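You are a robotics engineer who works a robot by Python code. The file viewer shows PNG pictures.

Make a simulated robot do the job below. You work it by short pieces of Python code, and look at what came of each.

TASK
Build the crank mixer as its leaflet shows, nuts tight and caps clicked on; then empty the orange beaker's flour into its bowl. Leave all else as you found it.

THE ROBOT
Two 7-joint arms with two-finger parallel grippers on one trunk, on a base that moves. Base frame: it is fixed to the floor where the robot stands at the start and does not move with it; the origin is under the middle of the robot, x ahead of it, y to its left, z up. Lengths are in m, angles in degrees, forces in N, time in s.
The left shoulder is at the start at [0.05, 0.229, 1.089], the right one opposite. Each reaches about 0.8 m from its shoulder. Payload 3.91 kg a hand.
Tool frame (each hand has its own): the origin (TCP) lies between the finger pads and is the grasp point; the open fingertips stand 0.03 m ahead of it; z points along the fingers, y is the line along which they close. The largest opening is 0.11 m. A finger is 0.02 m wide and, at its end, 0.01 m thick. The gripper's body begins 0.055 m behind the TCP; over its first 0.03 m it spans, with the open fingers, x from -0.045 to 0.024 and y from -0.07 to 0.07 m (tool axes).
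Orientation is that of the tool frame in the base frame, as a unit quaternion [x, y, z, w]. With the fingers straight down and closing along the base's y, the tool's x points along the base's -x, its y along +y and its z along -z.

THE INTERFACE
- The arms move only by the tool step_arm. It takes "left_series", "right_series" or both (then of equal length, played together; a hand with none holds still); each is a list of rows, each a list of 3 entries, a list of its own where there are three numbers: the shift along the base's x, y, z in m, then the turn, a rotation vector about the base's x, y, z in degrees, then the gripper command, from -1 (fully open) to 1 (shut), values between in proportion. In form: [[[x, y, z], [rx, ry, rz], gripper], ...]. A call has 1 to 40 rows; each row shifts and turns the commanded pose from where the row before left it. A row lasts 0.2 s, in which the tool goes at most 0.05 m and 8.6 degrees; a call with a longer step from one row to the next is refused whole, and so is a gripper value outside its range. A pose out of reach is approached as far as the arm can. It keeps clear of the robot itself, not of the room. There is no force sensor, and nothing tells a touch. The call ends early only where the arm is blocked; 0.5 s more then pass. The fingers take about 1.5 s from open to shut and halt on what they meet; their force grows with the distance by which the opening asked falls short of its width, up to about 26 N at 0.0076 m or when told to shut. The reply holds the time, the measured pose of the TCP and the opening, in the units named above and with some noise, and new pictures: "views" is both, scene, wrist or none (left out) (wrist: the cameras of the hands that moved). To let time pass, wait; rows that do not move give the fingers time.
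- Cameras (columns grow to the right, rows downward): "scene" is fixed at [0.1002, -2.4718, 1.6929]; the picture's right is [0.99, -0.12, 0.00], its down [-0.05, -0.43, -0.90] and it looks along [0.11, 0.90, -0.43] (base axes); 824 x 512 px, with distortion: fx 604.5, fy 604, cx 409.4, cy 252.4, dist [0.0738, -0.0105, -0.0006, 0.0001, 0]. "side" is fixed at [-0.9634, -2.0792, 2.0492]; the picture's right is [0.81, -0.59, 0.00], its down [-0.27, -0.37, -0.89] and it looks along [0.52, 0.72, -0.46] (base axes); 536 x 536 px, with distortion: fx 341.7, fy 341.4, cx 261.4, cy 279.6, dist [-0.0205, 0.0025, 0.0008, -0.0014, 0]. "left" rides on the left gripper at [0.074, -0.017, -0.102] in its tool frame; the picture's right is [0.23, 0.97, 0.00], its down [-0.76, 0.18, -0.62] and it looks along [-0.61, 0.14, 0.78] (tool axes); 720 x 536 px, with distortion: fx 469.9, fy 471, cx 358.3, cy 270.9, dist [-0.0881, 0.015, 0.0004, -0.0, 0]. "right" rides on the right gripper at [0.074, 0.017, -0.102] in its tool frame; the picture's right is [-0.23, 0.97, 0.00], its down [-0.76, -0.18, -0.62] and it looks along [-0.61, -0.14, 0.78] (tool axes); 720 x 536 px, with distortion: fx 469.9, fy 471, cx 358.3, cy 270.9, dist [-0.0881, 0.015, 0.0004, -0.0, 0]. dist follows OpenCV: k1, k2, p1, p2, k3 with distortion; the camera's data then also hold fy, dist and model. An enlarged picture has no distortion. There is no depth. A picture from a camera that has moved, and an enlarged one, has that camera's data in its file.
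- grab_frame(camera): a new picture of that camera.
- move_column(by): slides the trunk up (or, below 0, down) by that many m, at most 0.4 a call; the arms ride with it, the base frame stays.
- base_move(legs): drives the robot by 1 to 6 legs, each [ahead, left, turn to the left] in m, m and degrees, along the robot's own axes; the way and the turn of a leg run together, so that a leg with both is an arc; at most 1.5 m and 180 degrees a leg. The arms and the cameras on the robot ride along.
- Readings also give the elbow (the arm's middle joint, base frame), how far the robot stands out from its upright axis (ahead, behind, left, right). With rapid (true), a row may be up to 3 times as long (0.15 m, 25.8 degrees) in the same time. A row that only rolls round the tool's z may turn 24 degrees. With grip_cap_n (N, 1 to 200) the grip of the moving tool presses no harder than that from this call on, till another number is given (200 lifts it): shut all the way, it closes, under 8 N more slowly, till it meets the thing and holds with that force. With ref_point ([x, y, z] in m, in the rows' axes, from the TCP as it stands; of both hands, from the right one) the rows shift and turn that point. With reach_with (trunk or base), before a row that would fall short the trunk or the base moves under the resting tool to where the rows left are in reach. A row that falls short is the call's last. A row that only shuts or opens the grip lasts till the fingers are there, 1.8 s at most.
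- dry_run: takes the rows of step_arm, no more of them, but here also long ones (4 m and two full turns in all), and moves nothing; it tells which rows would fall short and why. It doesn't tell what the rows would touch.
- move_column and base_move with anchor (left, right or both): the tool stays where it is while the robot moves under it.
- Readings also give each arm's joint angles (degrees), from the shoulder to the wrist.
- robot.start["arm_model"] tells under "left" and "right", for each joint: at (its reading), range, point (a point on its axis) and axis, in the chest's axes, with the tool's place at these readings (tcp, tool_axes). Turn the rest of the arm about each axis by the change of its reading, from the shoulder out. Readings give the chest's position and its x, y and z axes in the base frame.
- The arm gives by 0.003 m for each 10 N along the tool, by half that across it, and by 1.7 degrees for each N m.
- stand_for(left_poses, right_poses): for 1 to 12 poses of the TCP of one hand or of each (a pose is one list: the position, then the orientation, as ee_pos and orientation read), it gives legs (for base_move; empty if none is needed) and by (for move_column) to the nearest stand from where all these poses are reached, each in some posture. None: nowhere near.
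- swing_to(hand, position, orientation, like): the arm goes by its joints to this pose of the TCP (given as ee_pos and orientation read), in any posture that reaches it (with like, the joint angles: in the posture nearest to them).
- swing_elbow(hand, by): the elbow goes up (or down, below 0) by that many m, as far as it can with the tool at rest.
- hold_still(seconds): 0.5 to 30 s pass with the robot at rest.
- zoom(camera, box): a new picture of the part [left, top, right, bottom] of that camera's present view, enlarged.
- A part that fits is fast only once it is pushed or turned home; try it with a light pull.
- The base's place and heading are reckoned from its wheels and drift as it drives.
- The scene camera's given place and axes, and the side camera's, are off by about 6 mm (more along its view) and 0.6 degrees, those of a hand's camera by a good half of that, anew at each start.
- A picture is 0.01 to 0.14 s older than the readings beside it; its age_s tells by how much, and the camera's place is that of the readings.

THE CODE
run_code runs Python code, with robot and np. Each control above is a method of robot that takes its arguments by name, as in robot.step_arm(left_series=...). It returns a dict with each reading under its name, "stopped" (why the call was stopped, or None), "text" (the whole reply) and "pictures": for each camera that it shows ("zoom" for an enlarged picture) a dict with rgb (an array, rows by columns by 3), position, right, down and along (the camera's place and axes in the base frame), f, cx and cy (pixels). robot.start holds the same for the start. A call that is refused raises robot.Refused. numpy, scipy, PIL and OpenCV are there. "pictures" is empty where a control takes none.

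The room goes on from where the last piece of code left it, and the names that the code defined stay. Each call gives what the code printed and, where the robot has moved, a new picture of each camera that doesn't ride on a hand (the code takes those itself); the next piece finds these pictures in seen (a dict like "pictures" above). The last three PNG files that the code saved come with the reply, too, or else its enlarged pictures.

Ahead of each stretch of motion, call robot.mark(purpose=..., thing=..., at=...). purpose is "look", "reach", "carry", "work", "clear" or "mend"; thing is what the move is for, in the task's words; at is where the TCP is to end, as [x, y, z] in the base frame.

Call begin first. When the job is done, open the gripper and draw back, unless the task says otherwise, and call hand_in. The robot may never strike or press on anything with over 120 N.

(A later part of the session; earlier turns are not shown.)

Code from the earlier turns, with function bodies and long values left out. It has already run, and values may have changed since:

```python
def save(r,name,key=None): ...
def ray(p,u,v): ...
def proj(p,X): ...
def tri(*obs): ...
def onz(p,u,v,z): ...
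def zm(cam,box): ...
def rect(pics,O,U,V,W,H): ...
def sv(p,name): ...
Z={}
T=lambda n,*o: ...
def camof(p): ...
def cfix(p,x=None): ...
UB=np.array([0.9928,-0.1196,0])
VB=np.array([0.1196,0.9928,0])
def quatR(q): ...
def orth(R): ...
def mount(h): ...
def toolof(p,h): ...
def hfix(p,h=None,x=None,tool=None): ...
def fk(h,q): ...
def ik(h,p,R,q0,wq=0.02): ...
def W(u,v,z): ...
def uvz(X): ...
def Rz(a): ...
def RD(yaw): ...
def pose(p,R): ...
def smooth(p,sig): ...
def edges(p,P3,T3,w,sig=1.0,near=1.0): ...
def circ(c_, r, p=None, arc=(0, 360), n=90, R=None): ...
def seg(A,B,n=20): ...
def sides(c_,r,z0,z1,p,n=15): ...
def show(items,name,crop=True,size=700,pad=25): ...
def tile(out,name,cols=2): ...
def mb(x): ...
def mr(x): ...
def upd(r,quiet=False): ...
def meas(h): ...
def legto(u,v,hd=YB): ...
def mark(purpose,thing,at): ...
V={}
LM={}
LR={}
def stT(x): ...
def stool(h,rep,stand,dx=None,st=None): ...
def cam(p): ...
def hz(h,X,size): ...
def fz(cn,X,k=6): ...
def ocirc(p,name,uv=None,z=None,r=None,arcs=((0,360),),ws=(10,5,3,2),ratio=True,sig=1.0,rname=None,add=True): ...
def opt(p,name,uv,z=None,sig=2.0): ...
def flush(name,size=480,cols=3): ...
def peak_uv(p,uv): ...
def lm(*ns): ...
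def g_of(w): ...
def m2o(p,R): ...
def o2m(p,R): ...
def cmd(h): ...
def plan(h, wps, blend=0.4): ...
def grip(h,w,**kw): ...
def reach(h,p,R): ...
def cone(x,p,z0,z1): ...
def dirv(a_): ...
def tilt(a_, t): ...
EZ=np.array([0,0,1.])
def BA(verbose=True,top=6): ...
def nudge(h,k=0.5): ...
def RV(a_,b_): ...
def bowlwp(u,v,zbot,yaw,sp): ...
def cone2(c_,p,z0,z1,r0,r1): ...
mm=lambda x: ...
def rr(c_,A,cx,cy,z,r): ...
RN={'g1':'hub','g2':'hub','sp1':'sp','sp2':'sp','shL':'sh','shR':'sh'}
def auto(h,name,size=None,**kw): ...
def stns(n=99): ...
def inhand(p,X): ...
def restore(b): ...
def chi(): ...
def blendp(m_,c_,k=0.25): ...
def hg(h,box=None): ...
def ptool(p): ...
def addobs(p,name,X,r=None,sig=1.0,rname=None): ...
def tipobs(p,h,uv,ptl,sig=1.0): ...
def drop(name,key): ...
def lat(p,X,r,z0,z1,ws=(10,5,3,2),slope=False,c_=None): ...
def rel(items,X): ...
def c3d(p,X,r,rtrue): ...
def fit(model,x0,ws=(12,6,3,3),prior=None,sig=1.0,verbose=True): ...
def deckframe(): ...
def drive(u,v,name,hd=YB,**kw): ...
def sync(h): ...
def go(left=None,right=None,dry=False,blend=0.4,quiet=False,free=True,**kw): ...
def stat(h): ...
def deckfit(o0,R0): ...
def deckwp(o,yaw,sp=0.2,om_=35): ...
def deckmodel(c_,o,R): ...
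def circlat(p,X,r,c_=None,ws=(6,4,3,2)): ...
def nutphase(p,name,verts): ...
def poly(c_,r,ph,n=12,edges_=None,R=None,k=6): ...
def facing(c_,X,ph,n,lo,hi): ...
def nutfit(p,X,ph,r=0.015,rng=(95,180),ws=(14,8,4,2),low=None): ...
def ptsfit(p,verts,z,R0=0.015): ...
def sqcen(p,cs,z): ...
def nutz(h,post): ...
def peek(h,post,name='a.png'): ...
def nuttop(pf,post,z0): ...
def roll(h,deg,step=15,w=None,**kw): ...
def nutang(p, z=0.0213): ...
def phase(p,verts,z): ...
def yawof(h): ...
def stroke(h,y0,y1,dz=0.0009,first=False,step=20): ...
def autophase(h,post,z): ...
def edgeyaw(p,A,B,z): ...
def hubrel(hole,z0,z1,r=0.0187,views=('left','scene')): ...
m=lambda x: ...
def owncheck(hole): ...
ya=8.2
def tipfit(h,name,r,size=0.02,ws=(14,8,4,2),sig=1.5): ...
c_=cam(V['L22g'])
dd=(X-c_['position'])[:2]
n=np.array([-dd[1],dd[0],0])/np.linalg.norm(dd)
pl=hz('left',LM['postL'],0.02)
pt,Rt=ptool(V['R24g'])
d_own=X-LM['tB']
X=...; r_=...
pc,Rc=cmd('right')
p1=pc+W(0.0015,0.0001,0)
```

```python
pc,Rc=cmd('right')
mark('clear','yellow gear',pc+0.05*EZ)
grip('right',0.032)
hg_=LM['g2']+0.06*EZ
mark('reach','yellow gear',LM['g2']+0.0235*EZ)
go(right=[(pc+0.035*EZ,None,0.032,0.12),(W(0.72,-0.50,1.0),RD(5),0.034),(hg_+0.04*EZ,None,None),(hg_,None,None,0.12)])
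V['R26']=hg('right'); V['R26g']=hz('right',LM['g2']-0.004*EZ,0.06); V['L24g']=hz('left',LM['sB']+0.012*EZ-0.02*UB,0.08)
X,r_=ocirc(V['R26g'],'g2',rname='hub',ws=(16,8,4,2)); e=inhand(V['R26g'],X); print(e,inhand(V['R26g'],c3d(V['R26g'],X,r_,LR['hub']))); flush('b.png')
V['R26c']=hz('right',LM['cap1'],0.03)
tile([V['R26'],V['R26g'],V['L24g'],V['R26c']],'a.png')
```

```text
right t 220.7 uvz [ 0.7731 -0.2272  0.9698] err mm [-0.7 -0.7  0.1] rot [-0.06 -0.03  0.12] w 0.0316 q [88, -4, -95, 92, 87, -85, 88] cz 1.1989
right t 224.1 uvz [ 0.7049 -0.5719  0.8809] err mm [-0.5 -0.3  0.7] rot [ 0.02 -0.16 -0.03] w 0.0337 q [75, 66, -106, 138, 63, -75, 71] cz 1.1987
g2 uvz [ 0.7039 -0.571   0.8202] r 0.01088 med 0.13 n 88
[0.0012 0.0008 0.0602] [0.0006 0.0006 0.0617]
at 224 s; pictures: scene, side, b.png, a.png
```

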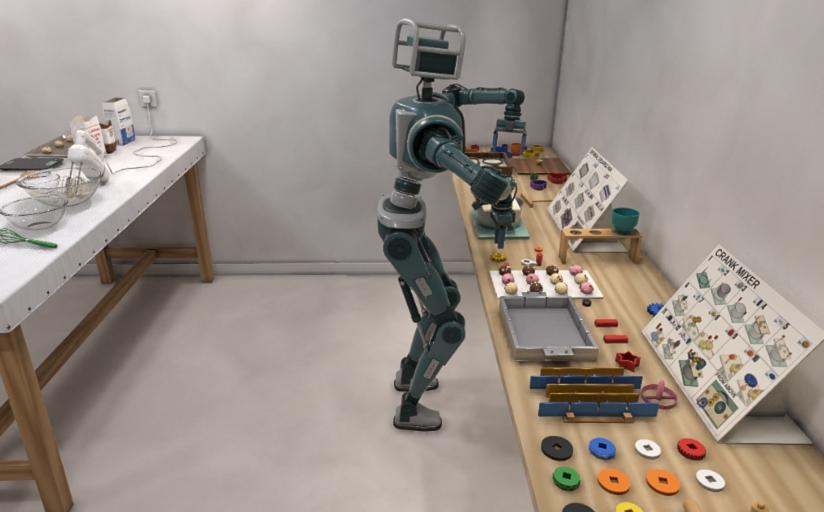

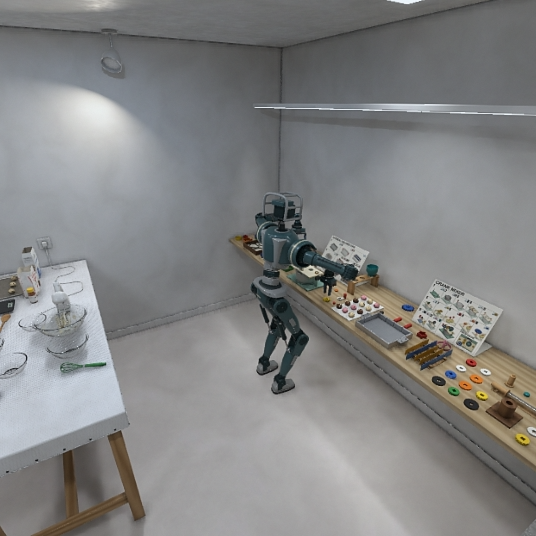

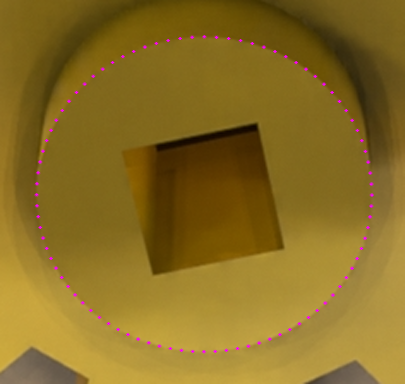

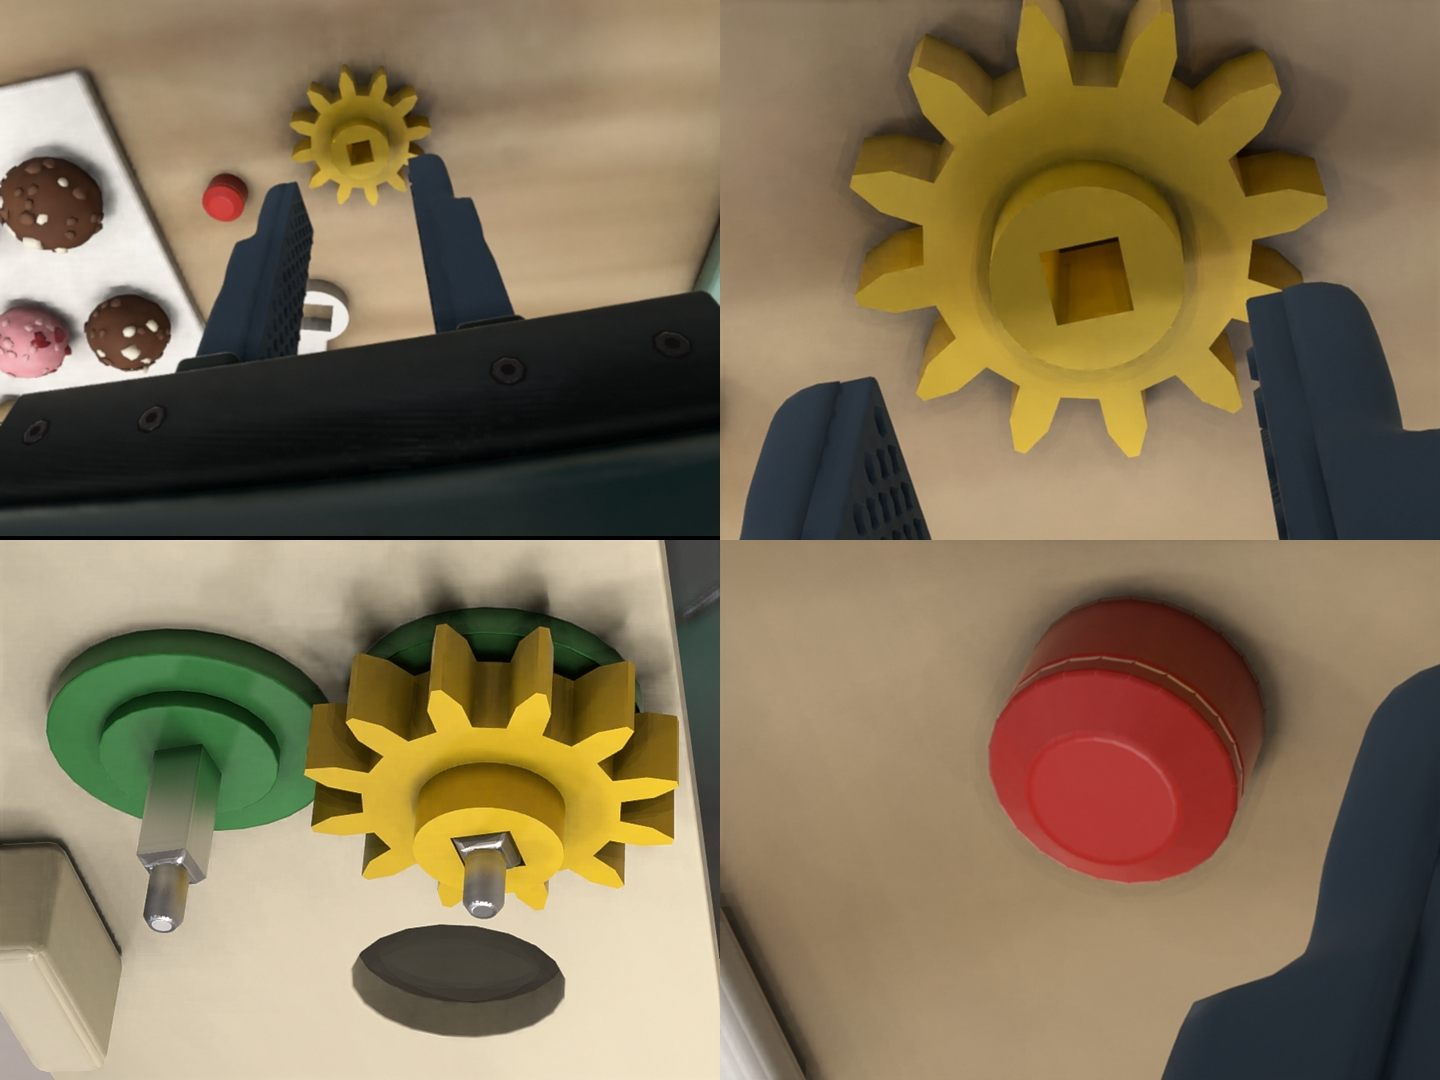

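```python
def toothphase(p,tips,z,n=12):
    X,r_=ptsfit(p,tips,z,0.028); c_=cam(p); D=np.array([onz(c_,u,v,z) for u,v in tips])-X; ph=np.degrees(np.angle(np.exp(n*1j*np.arctan2(D@VB,D@UB)).mean()))/n; print('gear',uvz(X),r_,'phase',ph); return ph,X
phB,_=toothphase(V['L24g'],[(305,231),(312,287),(363,336),(350,182),(436,152),(543,155),(630,191),(678,244),(673,300),(622,345),(540,369)],0.9398)
opt(V['L24g'],'tA',(161,385),sig=1.5); opt(V['L24g'],'tB',(482,371),sig=1.5); opt(V['R26c'],'cap1',(383,261));opt(V['R22c'],'cap1',(162,281)); BA(1); lm('cap1','tA','tB')
lineyaw=np.degrees(np.arctan2((LM['tB']-LM['tA'])@VB,(LM['tB']-LM['tA'])@UB)); phA=15-(phB-lineyaw)+lineyaw; print('line',lineyaw,'mesh phase for A',phA,'shaft',ya)
_,yg2=sqcen(V['R26g'],[(320,251),(399,236),(414,310),(337,325)],LM['g2'][2])
pc,Rc=cmd('right'); pt,Rt=ptool(V['R26g']); e=inhand(V['R26g'],LM['g2']); print(e)
go(right=[(pc+Rt@(e-[0,0,0.0235]),RD(yg2),0.031,0.07)])
grip('right',0.0)
V['R27g']=hz('right',LM['g2'],0.03); sv(V['R27g'],'a.png')
```

```text
gear [ 0.7716 -0.2267  0.9398] 0.02790633645624596 phase 7.54425002225508
worst [(1.2, ('stn', ('right', 2))), (1.1, (('side', 0), 'postR')), (1.0, ('stn', ('right', 107))), (0.9, ('stn', ('right', 110))), (0.9, ('stn', ('right', 34))), (0.8, ('stn', ('right', 24)))]
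cap1 [ 0.7243 -0.6336  0.8138] sd [0.52 0.58 0.67] 
tA [ 0.7246 -0.2273  0.958 ] sd [0.31 0.34 0.39] 
tB [ 0.7724 -0.2266  0.9581] sd [0.36 0.6  0.52] 
line 0.8052933939758126 mesh phase for A 9.066336765696544 shaft 8.2
square [ 0.7051 -0.5715  0.8199] side 0.00897 yaw 3.90
[0.0007 0.0007 0.0614]
right t 225.3 uvz [ 0.7048 -0.5709  0.8425] err mm [0.1 0.2 0. ] rot [-0.05 -0.03  0.1 ] w 0.0314 q [72, 64, -110, 134, 57, -71, 74] cz 1.1967
right t 226.1 uvz [ 0.7048 -0.5709  0.8425] err mm [0.1 0.2 0. ] rot [-0.03 -0.03  0.1 ] w 0.0203 q [72, 64, -110, 134, 57, -71, 74] cz 1.1967
at 226 s; pictures: scene, side, a.png
```

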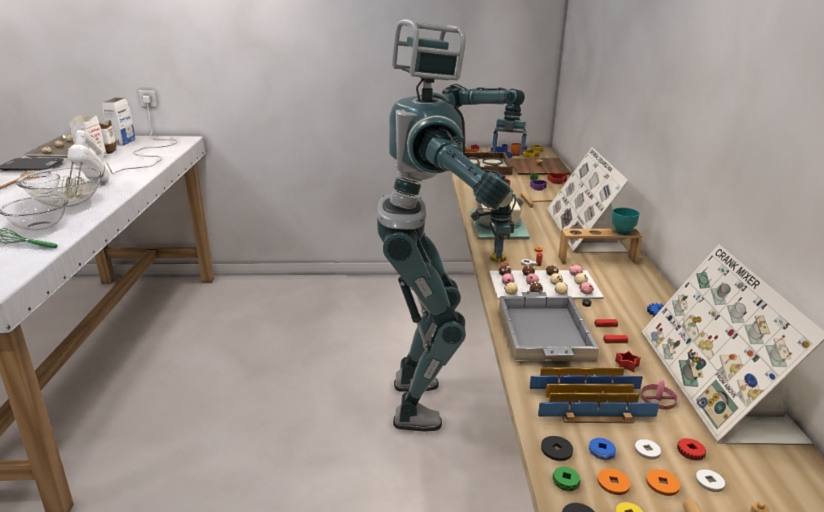

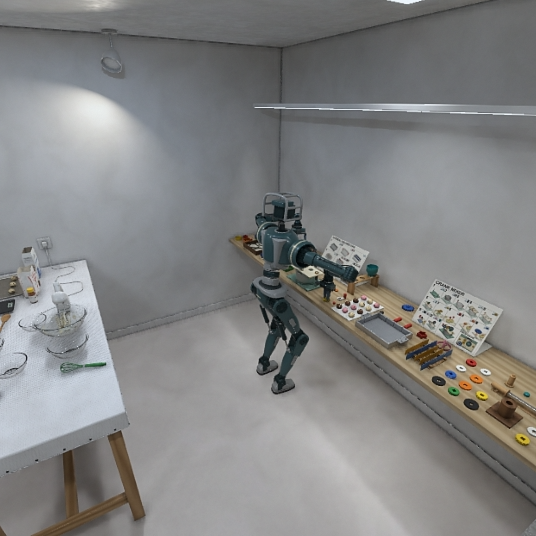

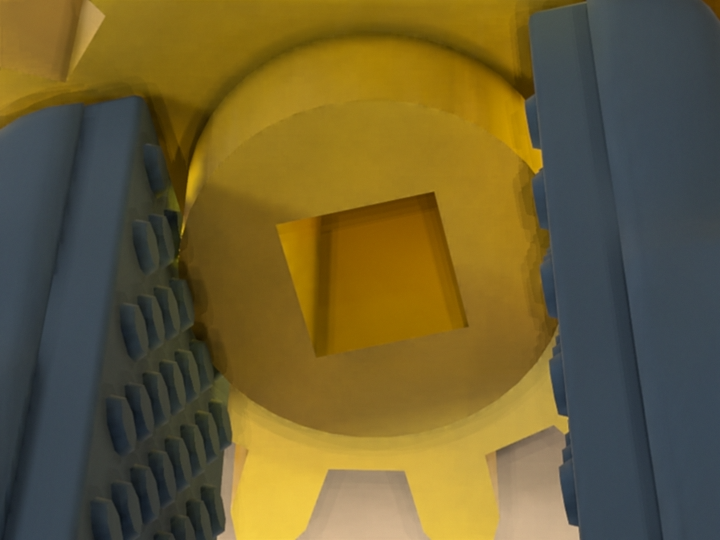

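```python
X,y_=sqcen(V['R27g'],[(276,225),(435,191),(468,326),(316,357)],ptool(V['R27g'])[0][2]-0.023); eg=inhand(V['R27g'],X); dy=y_-yawof('right'); print(eg,dy)
Rp=RD(8.8-dy); hov=np.r_[LM['tA'][:2],0.958+0.006+0.02]-Rp@eg; pc,Rc=cmd('right')
wr=[(pc+0.03*EZ,None,None,0.12),(pc+0.15*EZ+0.06*VB,None,None),(hov+0.018*EZ+W(0,-0.03,0),Rp,None),(hov,None,None,0.08)]
mark('carry','yellow gear',hov-0.036*EZ)
go(right=wr)
V['R28']=hg('right'); V['L25g']=hz('left',LM['tA']+0.012*UB,0.085); V['R28g']=hz('right',LM['tA']+0.026*EZ,0.03)
auto('right','mhop',ws=(14,8,4,2)); pl=hz('right',LM['postL'],0.02); ocirc(pl,'postL',r=0.003,ws=(16,8,4,2),ratio=False,rname='x')
pl=hz('left',LM['postL'],0.02); ocirc(pl,'postL',r=0.003,ws=(14,8,4,2),ratio=False,rname='x'); V['R28p']=hz('right',LM['pin'],0.02)
flush('b.png',300,3); tile([V['R28'],V['L25g'],V['R28g'],V['R28p']],'a.png')
```

```text
square [ 0.7055 -0.5712  0.8194] side 0.00901 yaw 4.72
[-0.0007 -0.0001  0.023 ] 0.8082549800458803
right t 229.4 uvz [ 0.7234 -0.2262  1.0058] err mm [-0.4  1.  -1.2] rot [ 0.09 -0.17 -0.13] w 0.0203 q [91, -6, -91, 101, 91, -89, 99] cz 1.1957
mhop uvz [ 0.7556 -0.3078  0.9197] r 0.01949 med 0.44 n 90
postL uvz [ 0.7487 -0.1484  0.9379] r 0.00298 med 0.15 n 90
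postL uvz [ 0.7468 -0.1488  0.9379] r 0.00298 med 0.12 n 90
at 229 s; pictures: scene, side, b.png, a.png
```

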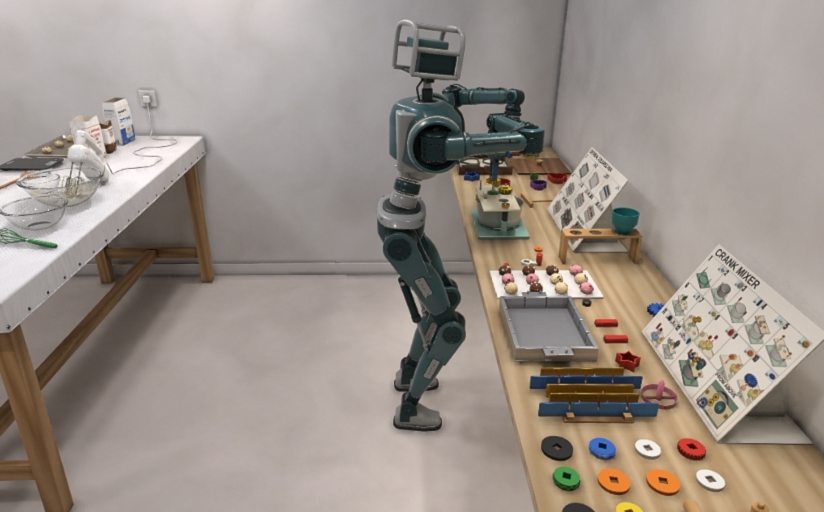

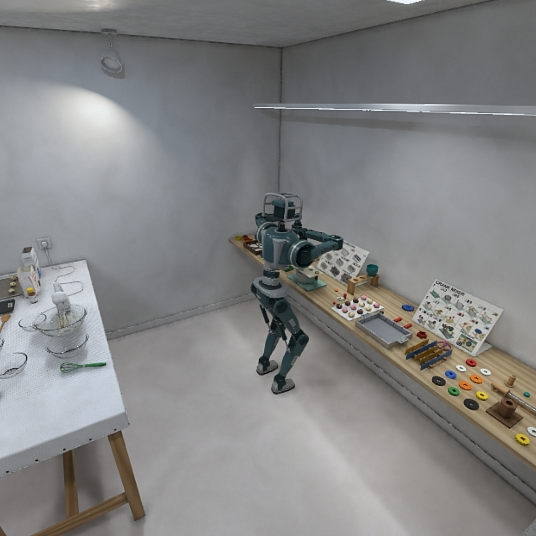

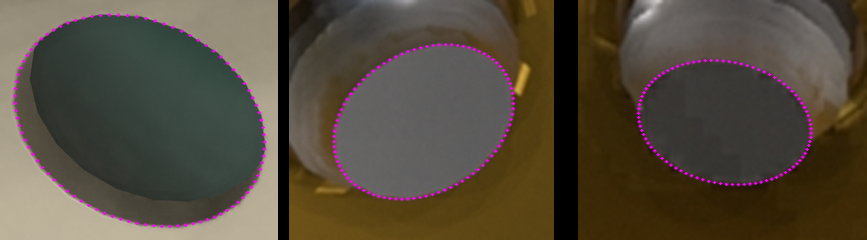

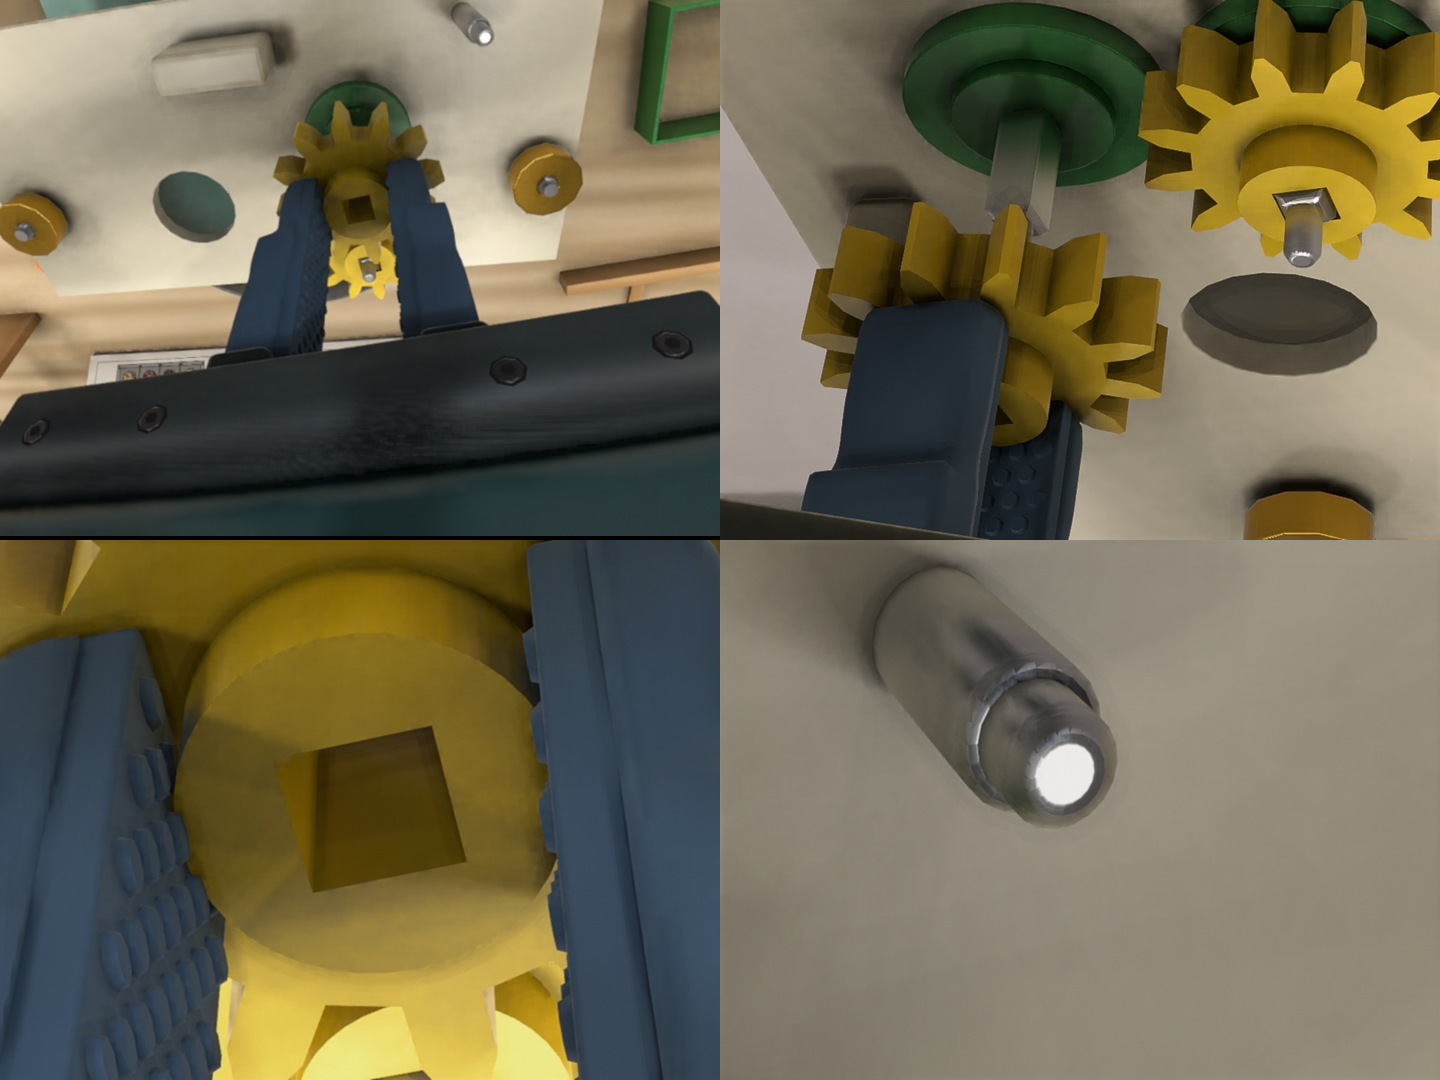

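```python
opt(V['R28p'],'pin',(344,235)); opt(V['L25g'],'tB',(581,259))
BA(1)
lm('tA','tB','pin','mhop','postL')
print(cmd('right'), stat('right'))
```

```text
worst [(1.3, ('stn', ('right', 2))), (1.2, (('side', 0), 'postR')), (1.1, ('stn', ('right', 107))), (0.9, ('stn', ('right', 110))), (0.9, ('stn', ('right', 113))), (0.9, ('stn', ('right', 24)))]
tA [ 0.7245 -0.2272  0.9582] sd [0.31 0.34 0.38] 
tB [ 0.7723 -0.2266  0.9582] sd [0.35 0.59 0.49] 
pin [ 0.6811 -0.1854  0.9603] sd [0.35 0.36 0.39] 
mhop [ 0.7542 -0.3071  0.9199] sd [0.3  0.36 0.36] 
postL [ 0.7476 -0.1487  0.9382] sd [0.31 0.31 0.3 ] 
right t 229.4 uvz [ 0.7234 -0.2263  1.0058] err mm [-0.4  0.9 -1. ] rot [ 0.08 -0.15 -0.12] w 0.0203 q [91, -6, -91, 101, 91, -89, 99] cz 1.1957
(array([ 0.6914, -0.3121,  1.0069]), array([[-0.9998, -0.0194,  0.0004],
       [-0.0194,  0.9998,  0.0002],
       [-0.0004,  0.0001, -1.    ]])) None
at 229 s; pictures: none, as the robot has not moved
```

```python
p=V['R28g']
pt=ptool(p); print(uvz(pt[0]))
m,yaw=sqcen(p,[(275,222),(432,186),(467,321),(314,352)],pt[0][2]-0.023)
print('gear - tA (mm)',(uvz(m)-uvz(LM['tA']))*1000 if len(LM['tA'])==3 else None)
print(LM['tA'])
a=hz('right',LM['tA'],0.06)
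b=hz('left',LM['tA'],0.09)
tile([a,b],'t.png') if False else None
```

```text
[ 0.723  -0.2267  1.0059]
square [ 0.7238 -0.2267  0.9829] side 0.00892 yaw 9.01
gear - tA (mm) [-0.7075  0.5869 24.6589]
[ 0.6922 -0.3123  0.9582]
at 229 s; pictures: 800_zoom.png, 802_zoom.png
```

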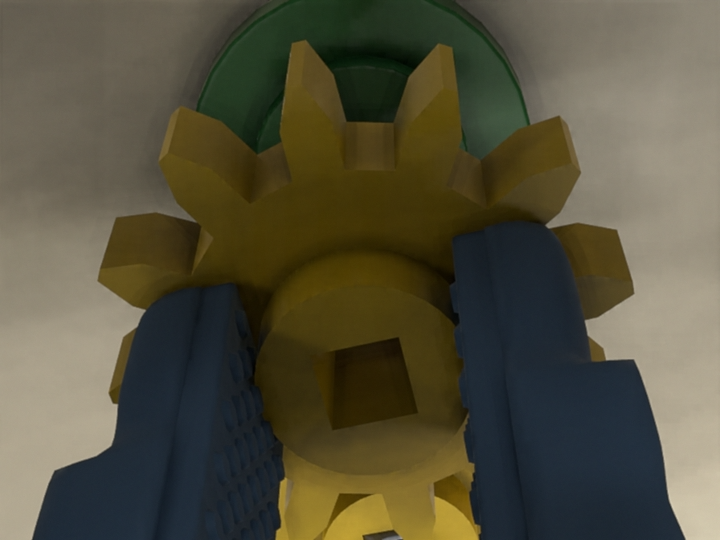

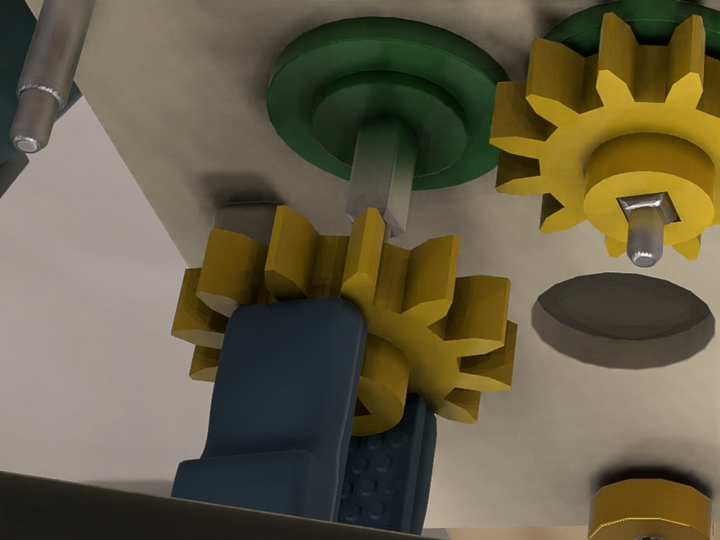

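```python
p0,R0=cmd('right')
p1=p0+0.0007*UB-0.0005*VB
mark('carry','yellow gear',p1-0.0365*EZ)
r=go(right=[(p1-0.004*EZ,None,None,0.015),(p1-0.020*EZ,None,None,0.025),(p1-0.0370*EZ,None,None,0.03)],blend=0.3,free=False)
a=hz('right',LM['tA']-0.01*EZ+0.01*UB,0.09)
b=hz('left',LM['tA']-0.015*EZ+0.015*UB,0.09)
```

```text
right t 231.6 uvz [ 0.7237 -0.2276  0.9696] err mm [-0.7  0.  -0.3] rot [ 0.26 -0.06 -0.21] w 0.0203 q [88, -6, -95, 100, 87, -85, 99] cz 1.198
at 232 s; pictures: scene, side, 806_zoom.png, 808_zoom.png
```

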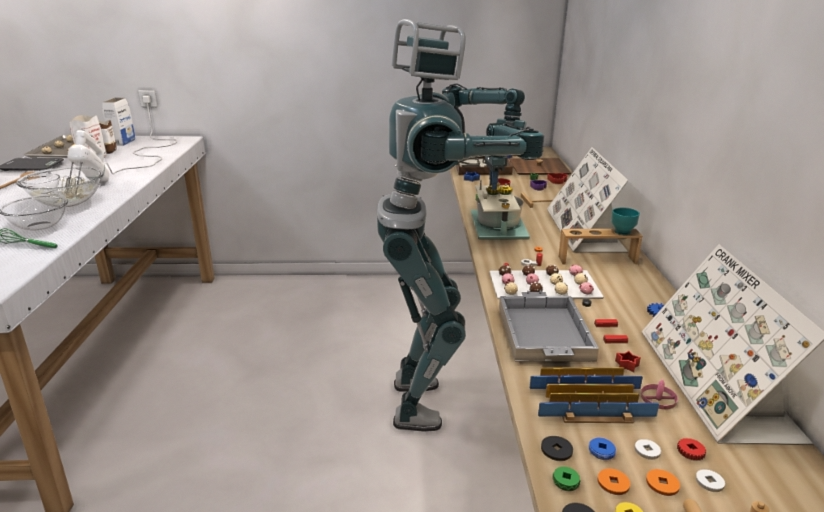

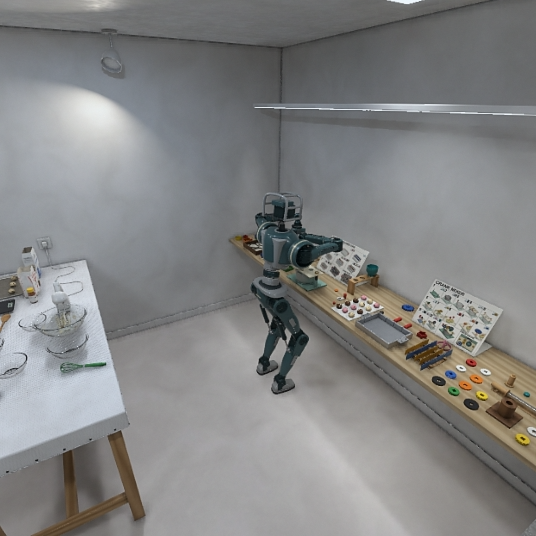

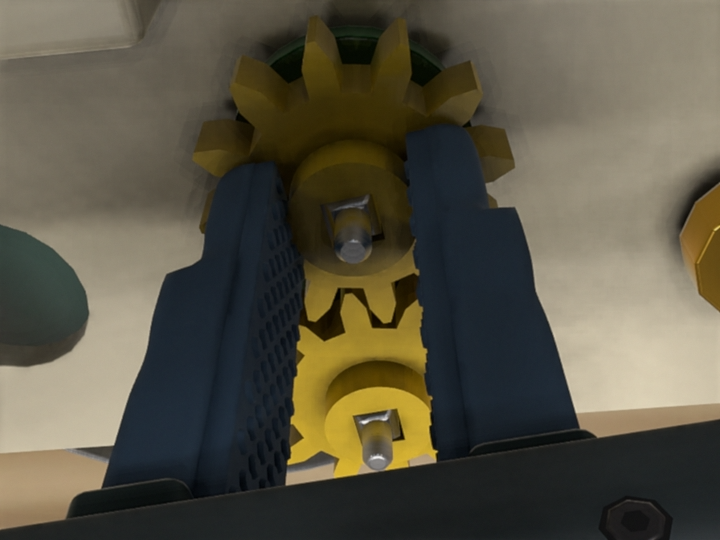

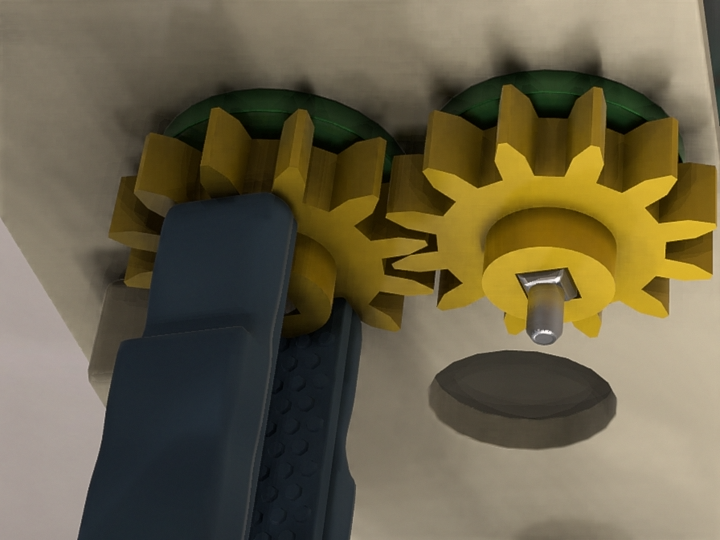

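```python
print(list(Z.keys())); print(list(V.keys()))
a=fz('scene',W(0.724,-0.634,0.81),6)
b=fz('scene',W(0.78,0.69,0.81),6)
c=fz('side',W(0.78,0.69,0.81),6)
```

```text
['s1', 's2', 's3', 's4', 's5', 's6', 'd1', 'd2', 'd3', 'r1', 'r2', 'r3', 'a0', 'c0', 'b0']
['L0', 'R0', 'L0deck1', 'L0deck2', 'L0nut1', 'L0sp2', 'L0oc', 'L0rc', 'R0nut1', 'R0nut2', 'R0wa', 'R0sp2', 'R0cr', 'R0w1', 'R1', 'R1a', 'R1f', 'R2', 'R3', 'R3a', 'R4', 'R4c', 'R4g', 'R4r', 'R4a', 'R5', 'R5r', 'R5g', 'R6', 'R6g', 'R6g2', 'R7', 'L1', 'r10g1', 'r10dhL', 'l10sp2', 'l10dhL', 'l10dw1', 'l10dw2', 'R7n1', 'R7n2', 'R7p', 'L1p', 'L1n', 'L1f', 'L2', 'l11sp2', 'l11dw1', 'l11dhL', 'L3s', 'L4', 'L4s', 'R8s', 'l13washer', 'l13shR', 'R9s', 'L5', 'L5s', 'L6', 'L6s', 'l20shL', 'l20dhL', 'l20oc', 'L6n', 'L7s', 'L8', 'L9', 'R10', 'l24dw1', 'l24dhop', 'l24dhL', 'r24g1', 'r24dw1', 'r24dw2', 'L9n', 'R10n1', 'R10n2', 'R10p', 'L10', 'L10h', 'l25dw1', 'l25dw2', 'L11', 'L12', 'L13', 'R11', 'R11p', 'R12p', 'R13', 'R13n', 'R14n', 'R15', 'R15n', 'R15c', 'R15g', 'R15cr', 'r34washer', 'L14', 'L14n', 'L15', 'L15n', 'L15p', 'L16', 'R16', 'R16w', 'R16w2', 'l92mw1', 'l92mw2', 'l92mhop', 'l92washer', 'L16p', 'L16t', 'L16r', 'R17w', 'R18w', 'L17', 'R19', 'R19w', 'L17w', 'r95mw1', 'r95mhop', 'r95washer', 'L18w', 'R20w', 'R21w', 'L19w', 'L20w', 'R22', 'R22g', 'L21a', 'L21b', 'r104g2', 'R22c', 'R22k', 'R22g2', 'R23g', 'R24', 'L22g', 'R24g', 'r107mhop', 'R24a', 'R24l', 'L23g', 'R25g', 'R26', 'R26g', 'L24g', 'R26c', 'R27g', 'R28', 'L25g', 'R28g', 'r113mhop', 'R28p']
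at 232 s; pictures: 810_zoom.png, 811_zoom.png, 812_zoom.png
```

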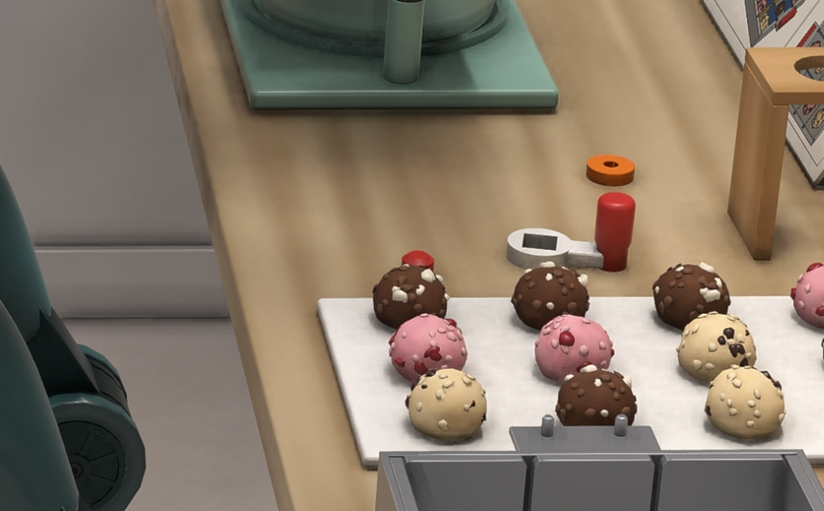

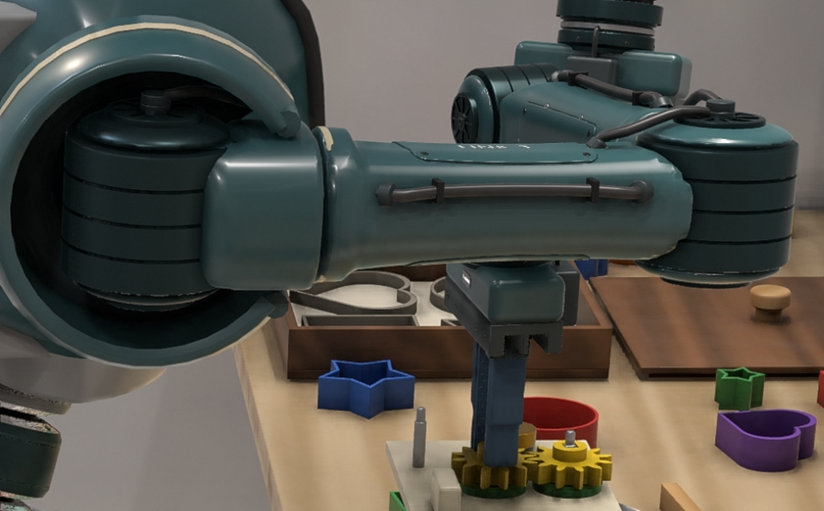

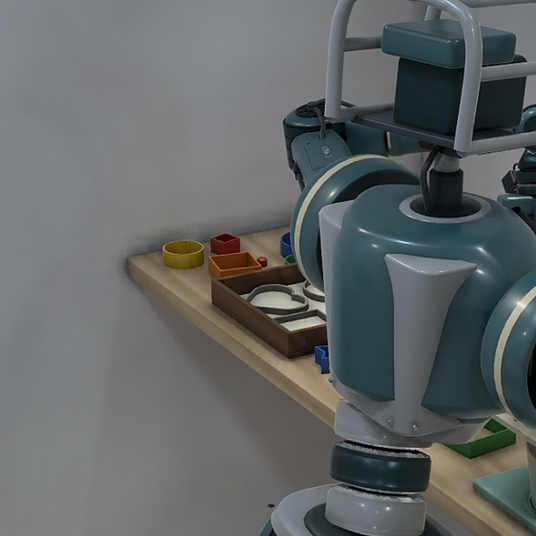

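```python
Z['d_cap2']=c
try:
    X=tri([(cam(Z['s1']),(250,102)),(cam(c),(262,260))]); print(X)
except Exception as e: print('err',e)
print(uvz(onz(cam(c),262,259,0.8138)), uvz(onz(cam(Z['s1']),250,102,0.8138)))
sv(Z['s1'],'a.png'); tile([V['R22c'],V['R26c'],V['R15c'],V['R22k']],'b.png')
l=fz('scene',W(1.10,-1.22,0.92),4); sv(l,'c.png')
```

```text
err not enough values to unpack (expected 3, got 2)
[0.7904 0.746  0.8138] [0.7925 0.7461 0.8138]
at 232 s; pictures: a.png, b.png, c.png
```

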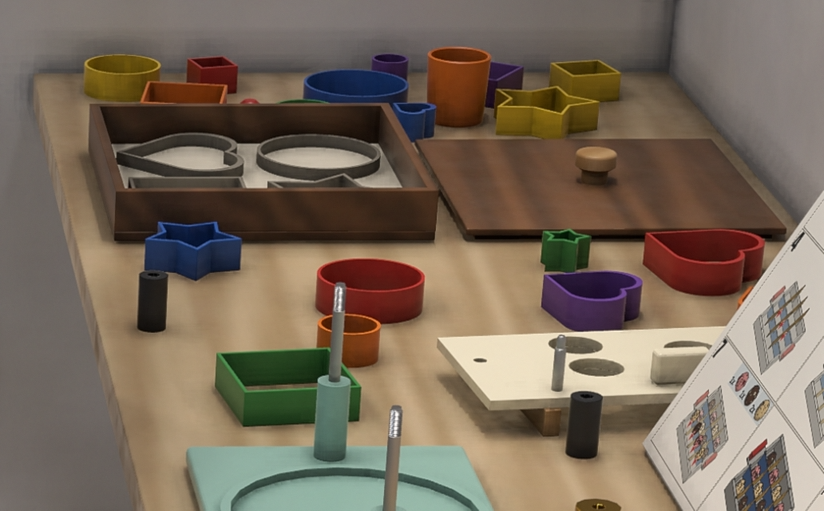

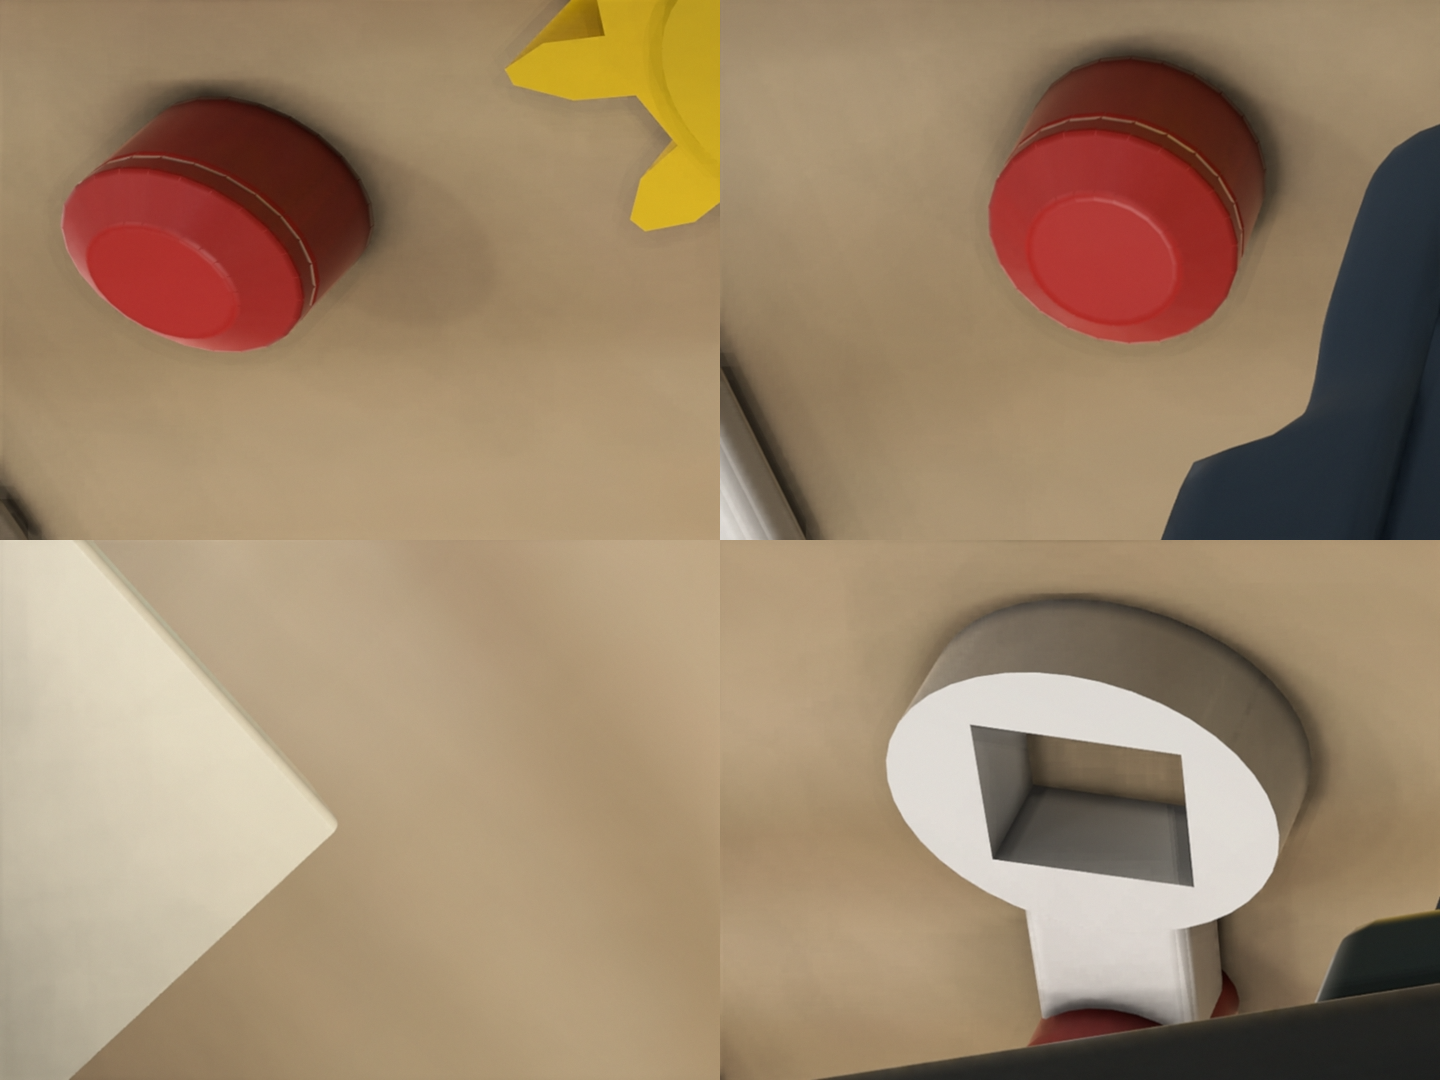

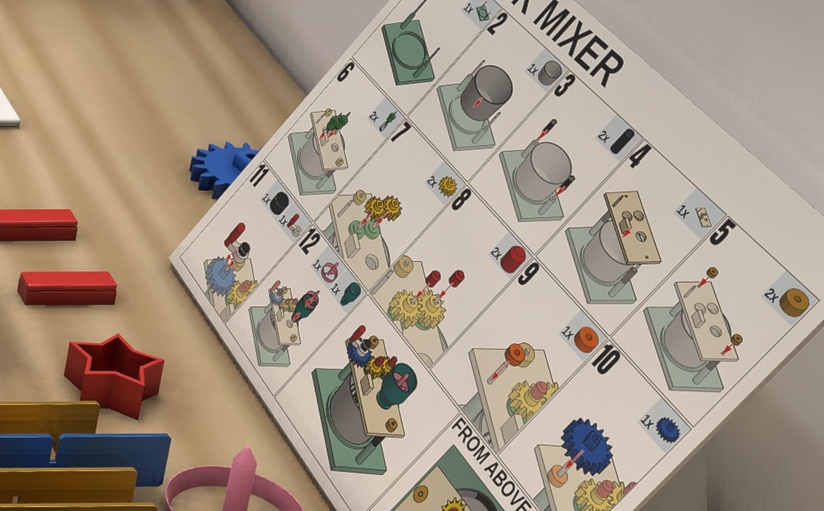

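```python
LM['cap2']=W(0.7912,0.746,0.8138)
c1=LM['cap1']; print(uvz(c1))
for y in (60,75,90):
    print(y, reach('right',np.r_[c1[:2],0.832],RD(y)), reach('right',np.r_[LM['tB'][:2],0.98],RD(y)))
p0,R0=cmd('right')
mark('clear','yellow gear',p0+0.04*EZ)
grip('right',0.033)
tgt=np.r_[c1[:2],0.858]
mark('reach','red cap',tgt)
r=go(right=[(p0+0.042*EZ,None,None,0.12),(W(0.722,-0.47,1.005),RD(55),0.034),(W(0.7243,-0.62,0.91),RD(80),None),(tgt,RD(80),None,0.12)])
V['R29']=hg('right'); V['R29c']=hz('right',c1-0.005*EZ,0.04)
V['L26']=hz('left',LM['tA']-0.01*EZ+0.01*UB,0.12)
tile([V['R29'],V['R29c'],V['L26']],'t.png')
```

```text
[ 0.7242 -0.6337  0.8139]
right [  85.   71. -125.  128.   62.  -61.    5.] err 0.0 wrist dist 0.303
right [ 89.  -5. -94.  92.  89. -86.  38.] err 0.0 wrist dist 0.451
60 None None
right [  88.   70. -128.  128.   62.  -60.   -9.] err 0.0 wrist dist 0.303
right [ 89.  -5. -94.  92.  89. -86.  23.] err 0.0 wrist dist 0.451
75 None None
right [  92.   69. -133.  128.   62.  -58.  -23.] err 0.0 wrist dist 0.303
right [ 89.  -5. -94.  92.  89. -86.   8.] err 0.0 wrist dist 0.451
90 None None
right t 232.2 uvz [ 0.7237 -0.2276  0.9696] err mm [-0.7  0.  -0.3] rot [ 0.26 -0.06 -0.21] w 0.0326 q [88, -6, -95, 100, 87, -85, 99] cz 1.198
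right t 235.9 uvz [ 0.7231 -0.6335  0.8583] err mm [-1.2  0.2  0.3] rot [0.23 0.34 0.01] w 0.0335 q [74, 76, -107, 131, 65, -69, -19] cz 1.1981
at 236 s; pictures: scene, side, t.png
```

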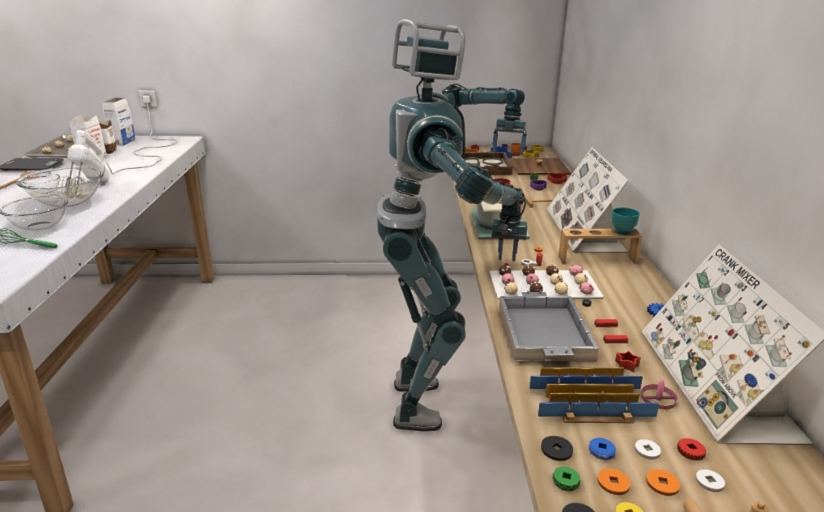

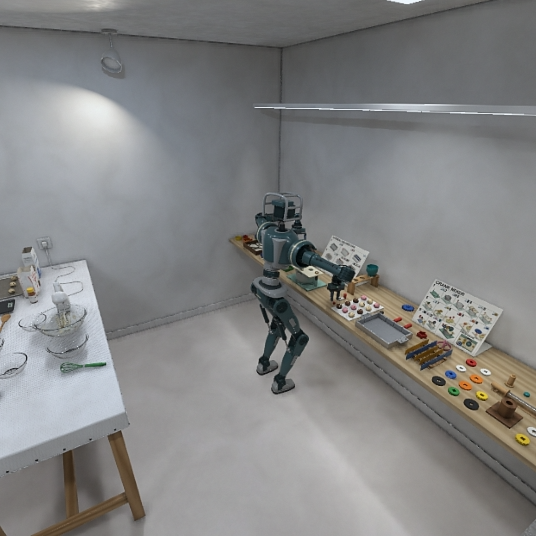

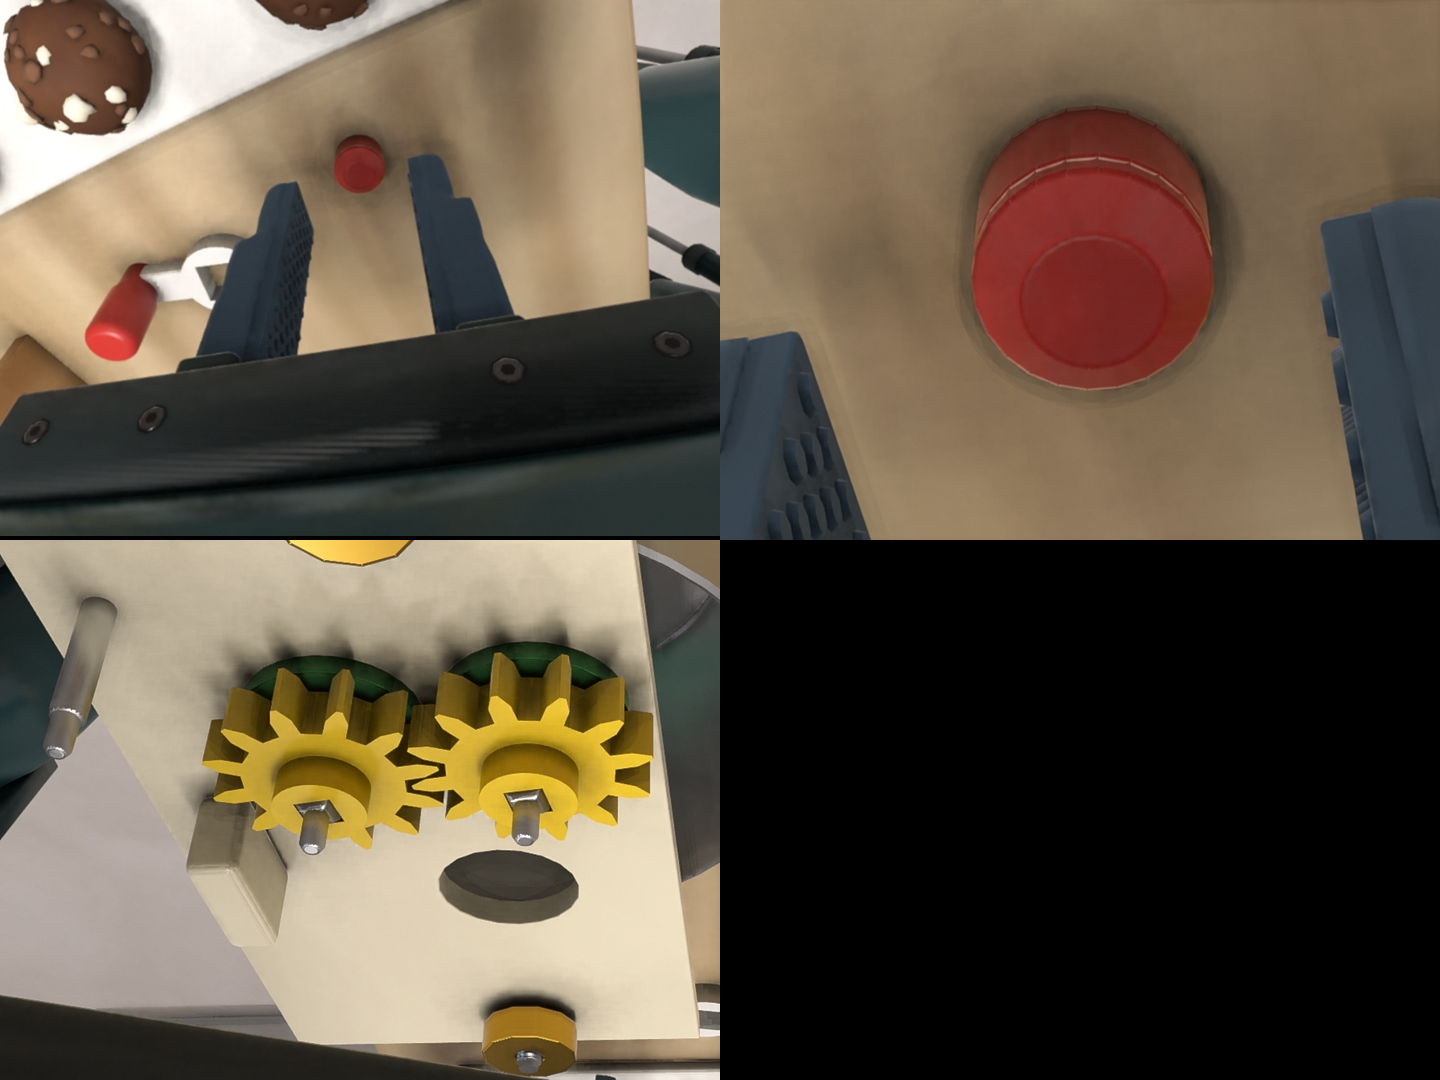

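```python
p=V['R29c']
X=onz(cam(p),374,301,0.8139); print(uvz(X), inhand(p,X))
print(LR.get('cap1'), RN.get('cap1'))
c_=cam(p)
for z,pts in ((0.8139,[(301,298),(447,304),(374,236),(374,366)]),(0.811,[(253,275),(493,275),(372,168),(372,389)]),(0.800,[(372,107)])):
    print(z,[np.round((uvz(onz(c_,u,v,z))-uvz(X))[:2]*1000,1) for u,v in pts])
```

```text
[ 0.7232 -0.6339  0.8139] [0.0005 0.0004 0.0442]
None None
0.8139 [array([ 4.8, -2.3]), array([-4.8,  2.3]), array([-2. , -4.7]), array([2.1, 4.9])]
0.811 [array([ 8. , -4.1]), array([-8.4,  2.8]), array([-3.3, -8.4]), array([3.6, 8.2])]
0.8 [array([-3.4, -8.4])]
at 236 s; pictures: none, as the robot has not moved
```

```python
opt(V['R29c'],'cap1',(374,301))
p0,R0=cmd('right')
off=R0@np.array([0.0005,0.0004,0])
g=np.r_[(p0+off)[:2],0.8318]
mark('reach','red cap',g)
r=go(right=[(g,None,0.027,0.06)])
grip('right',0.0)
V['R30c']=hz('right',np.r_[g[:2],0.808],0.035)
sv(V['R30c'],'t.png')
print(inhand(V['R30c'],LM['cap1']))
```

```text
right t 237.1 uvz [ 0.7225 -0.6331  0.8321] err mm [-1.1  1.   0.3] rot [0.17 0.01 0.13] w 0.0274 q [71, 74, -109, 128, 61, -65, -18] cz 1.1981
right t 237.7 uvz [ 0.7223 -0.6332  0.8322] err mm [-1.2  0.8  0.4] rot [ 0.15 -0.    0.1 ] w 0.0171 q [71, 74, -109, 128, 61, -65, -18] cz 1.1981
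[-0.0002 -0.001   0.0181]
at 238 s; pictures: scene, side, t.png
```

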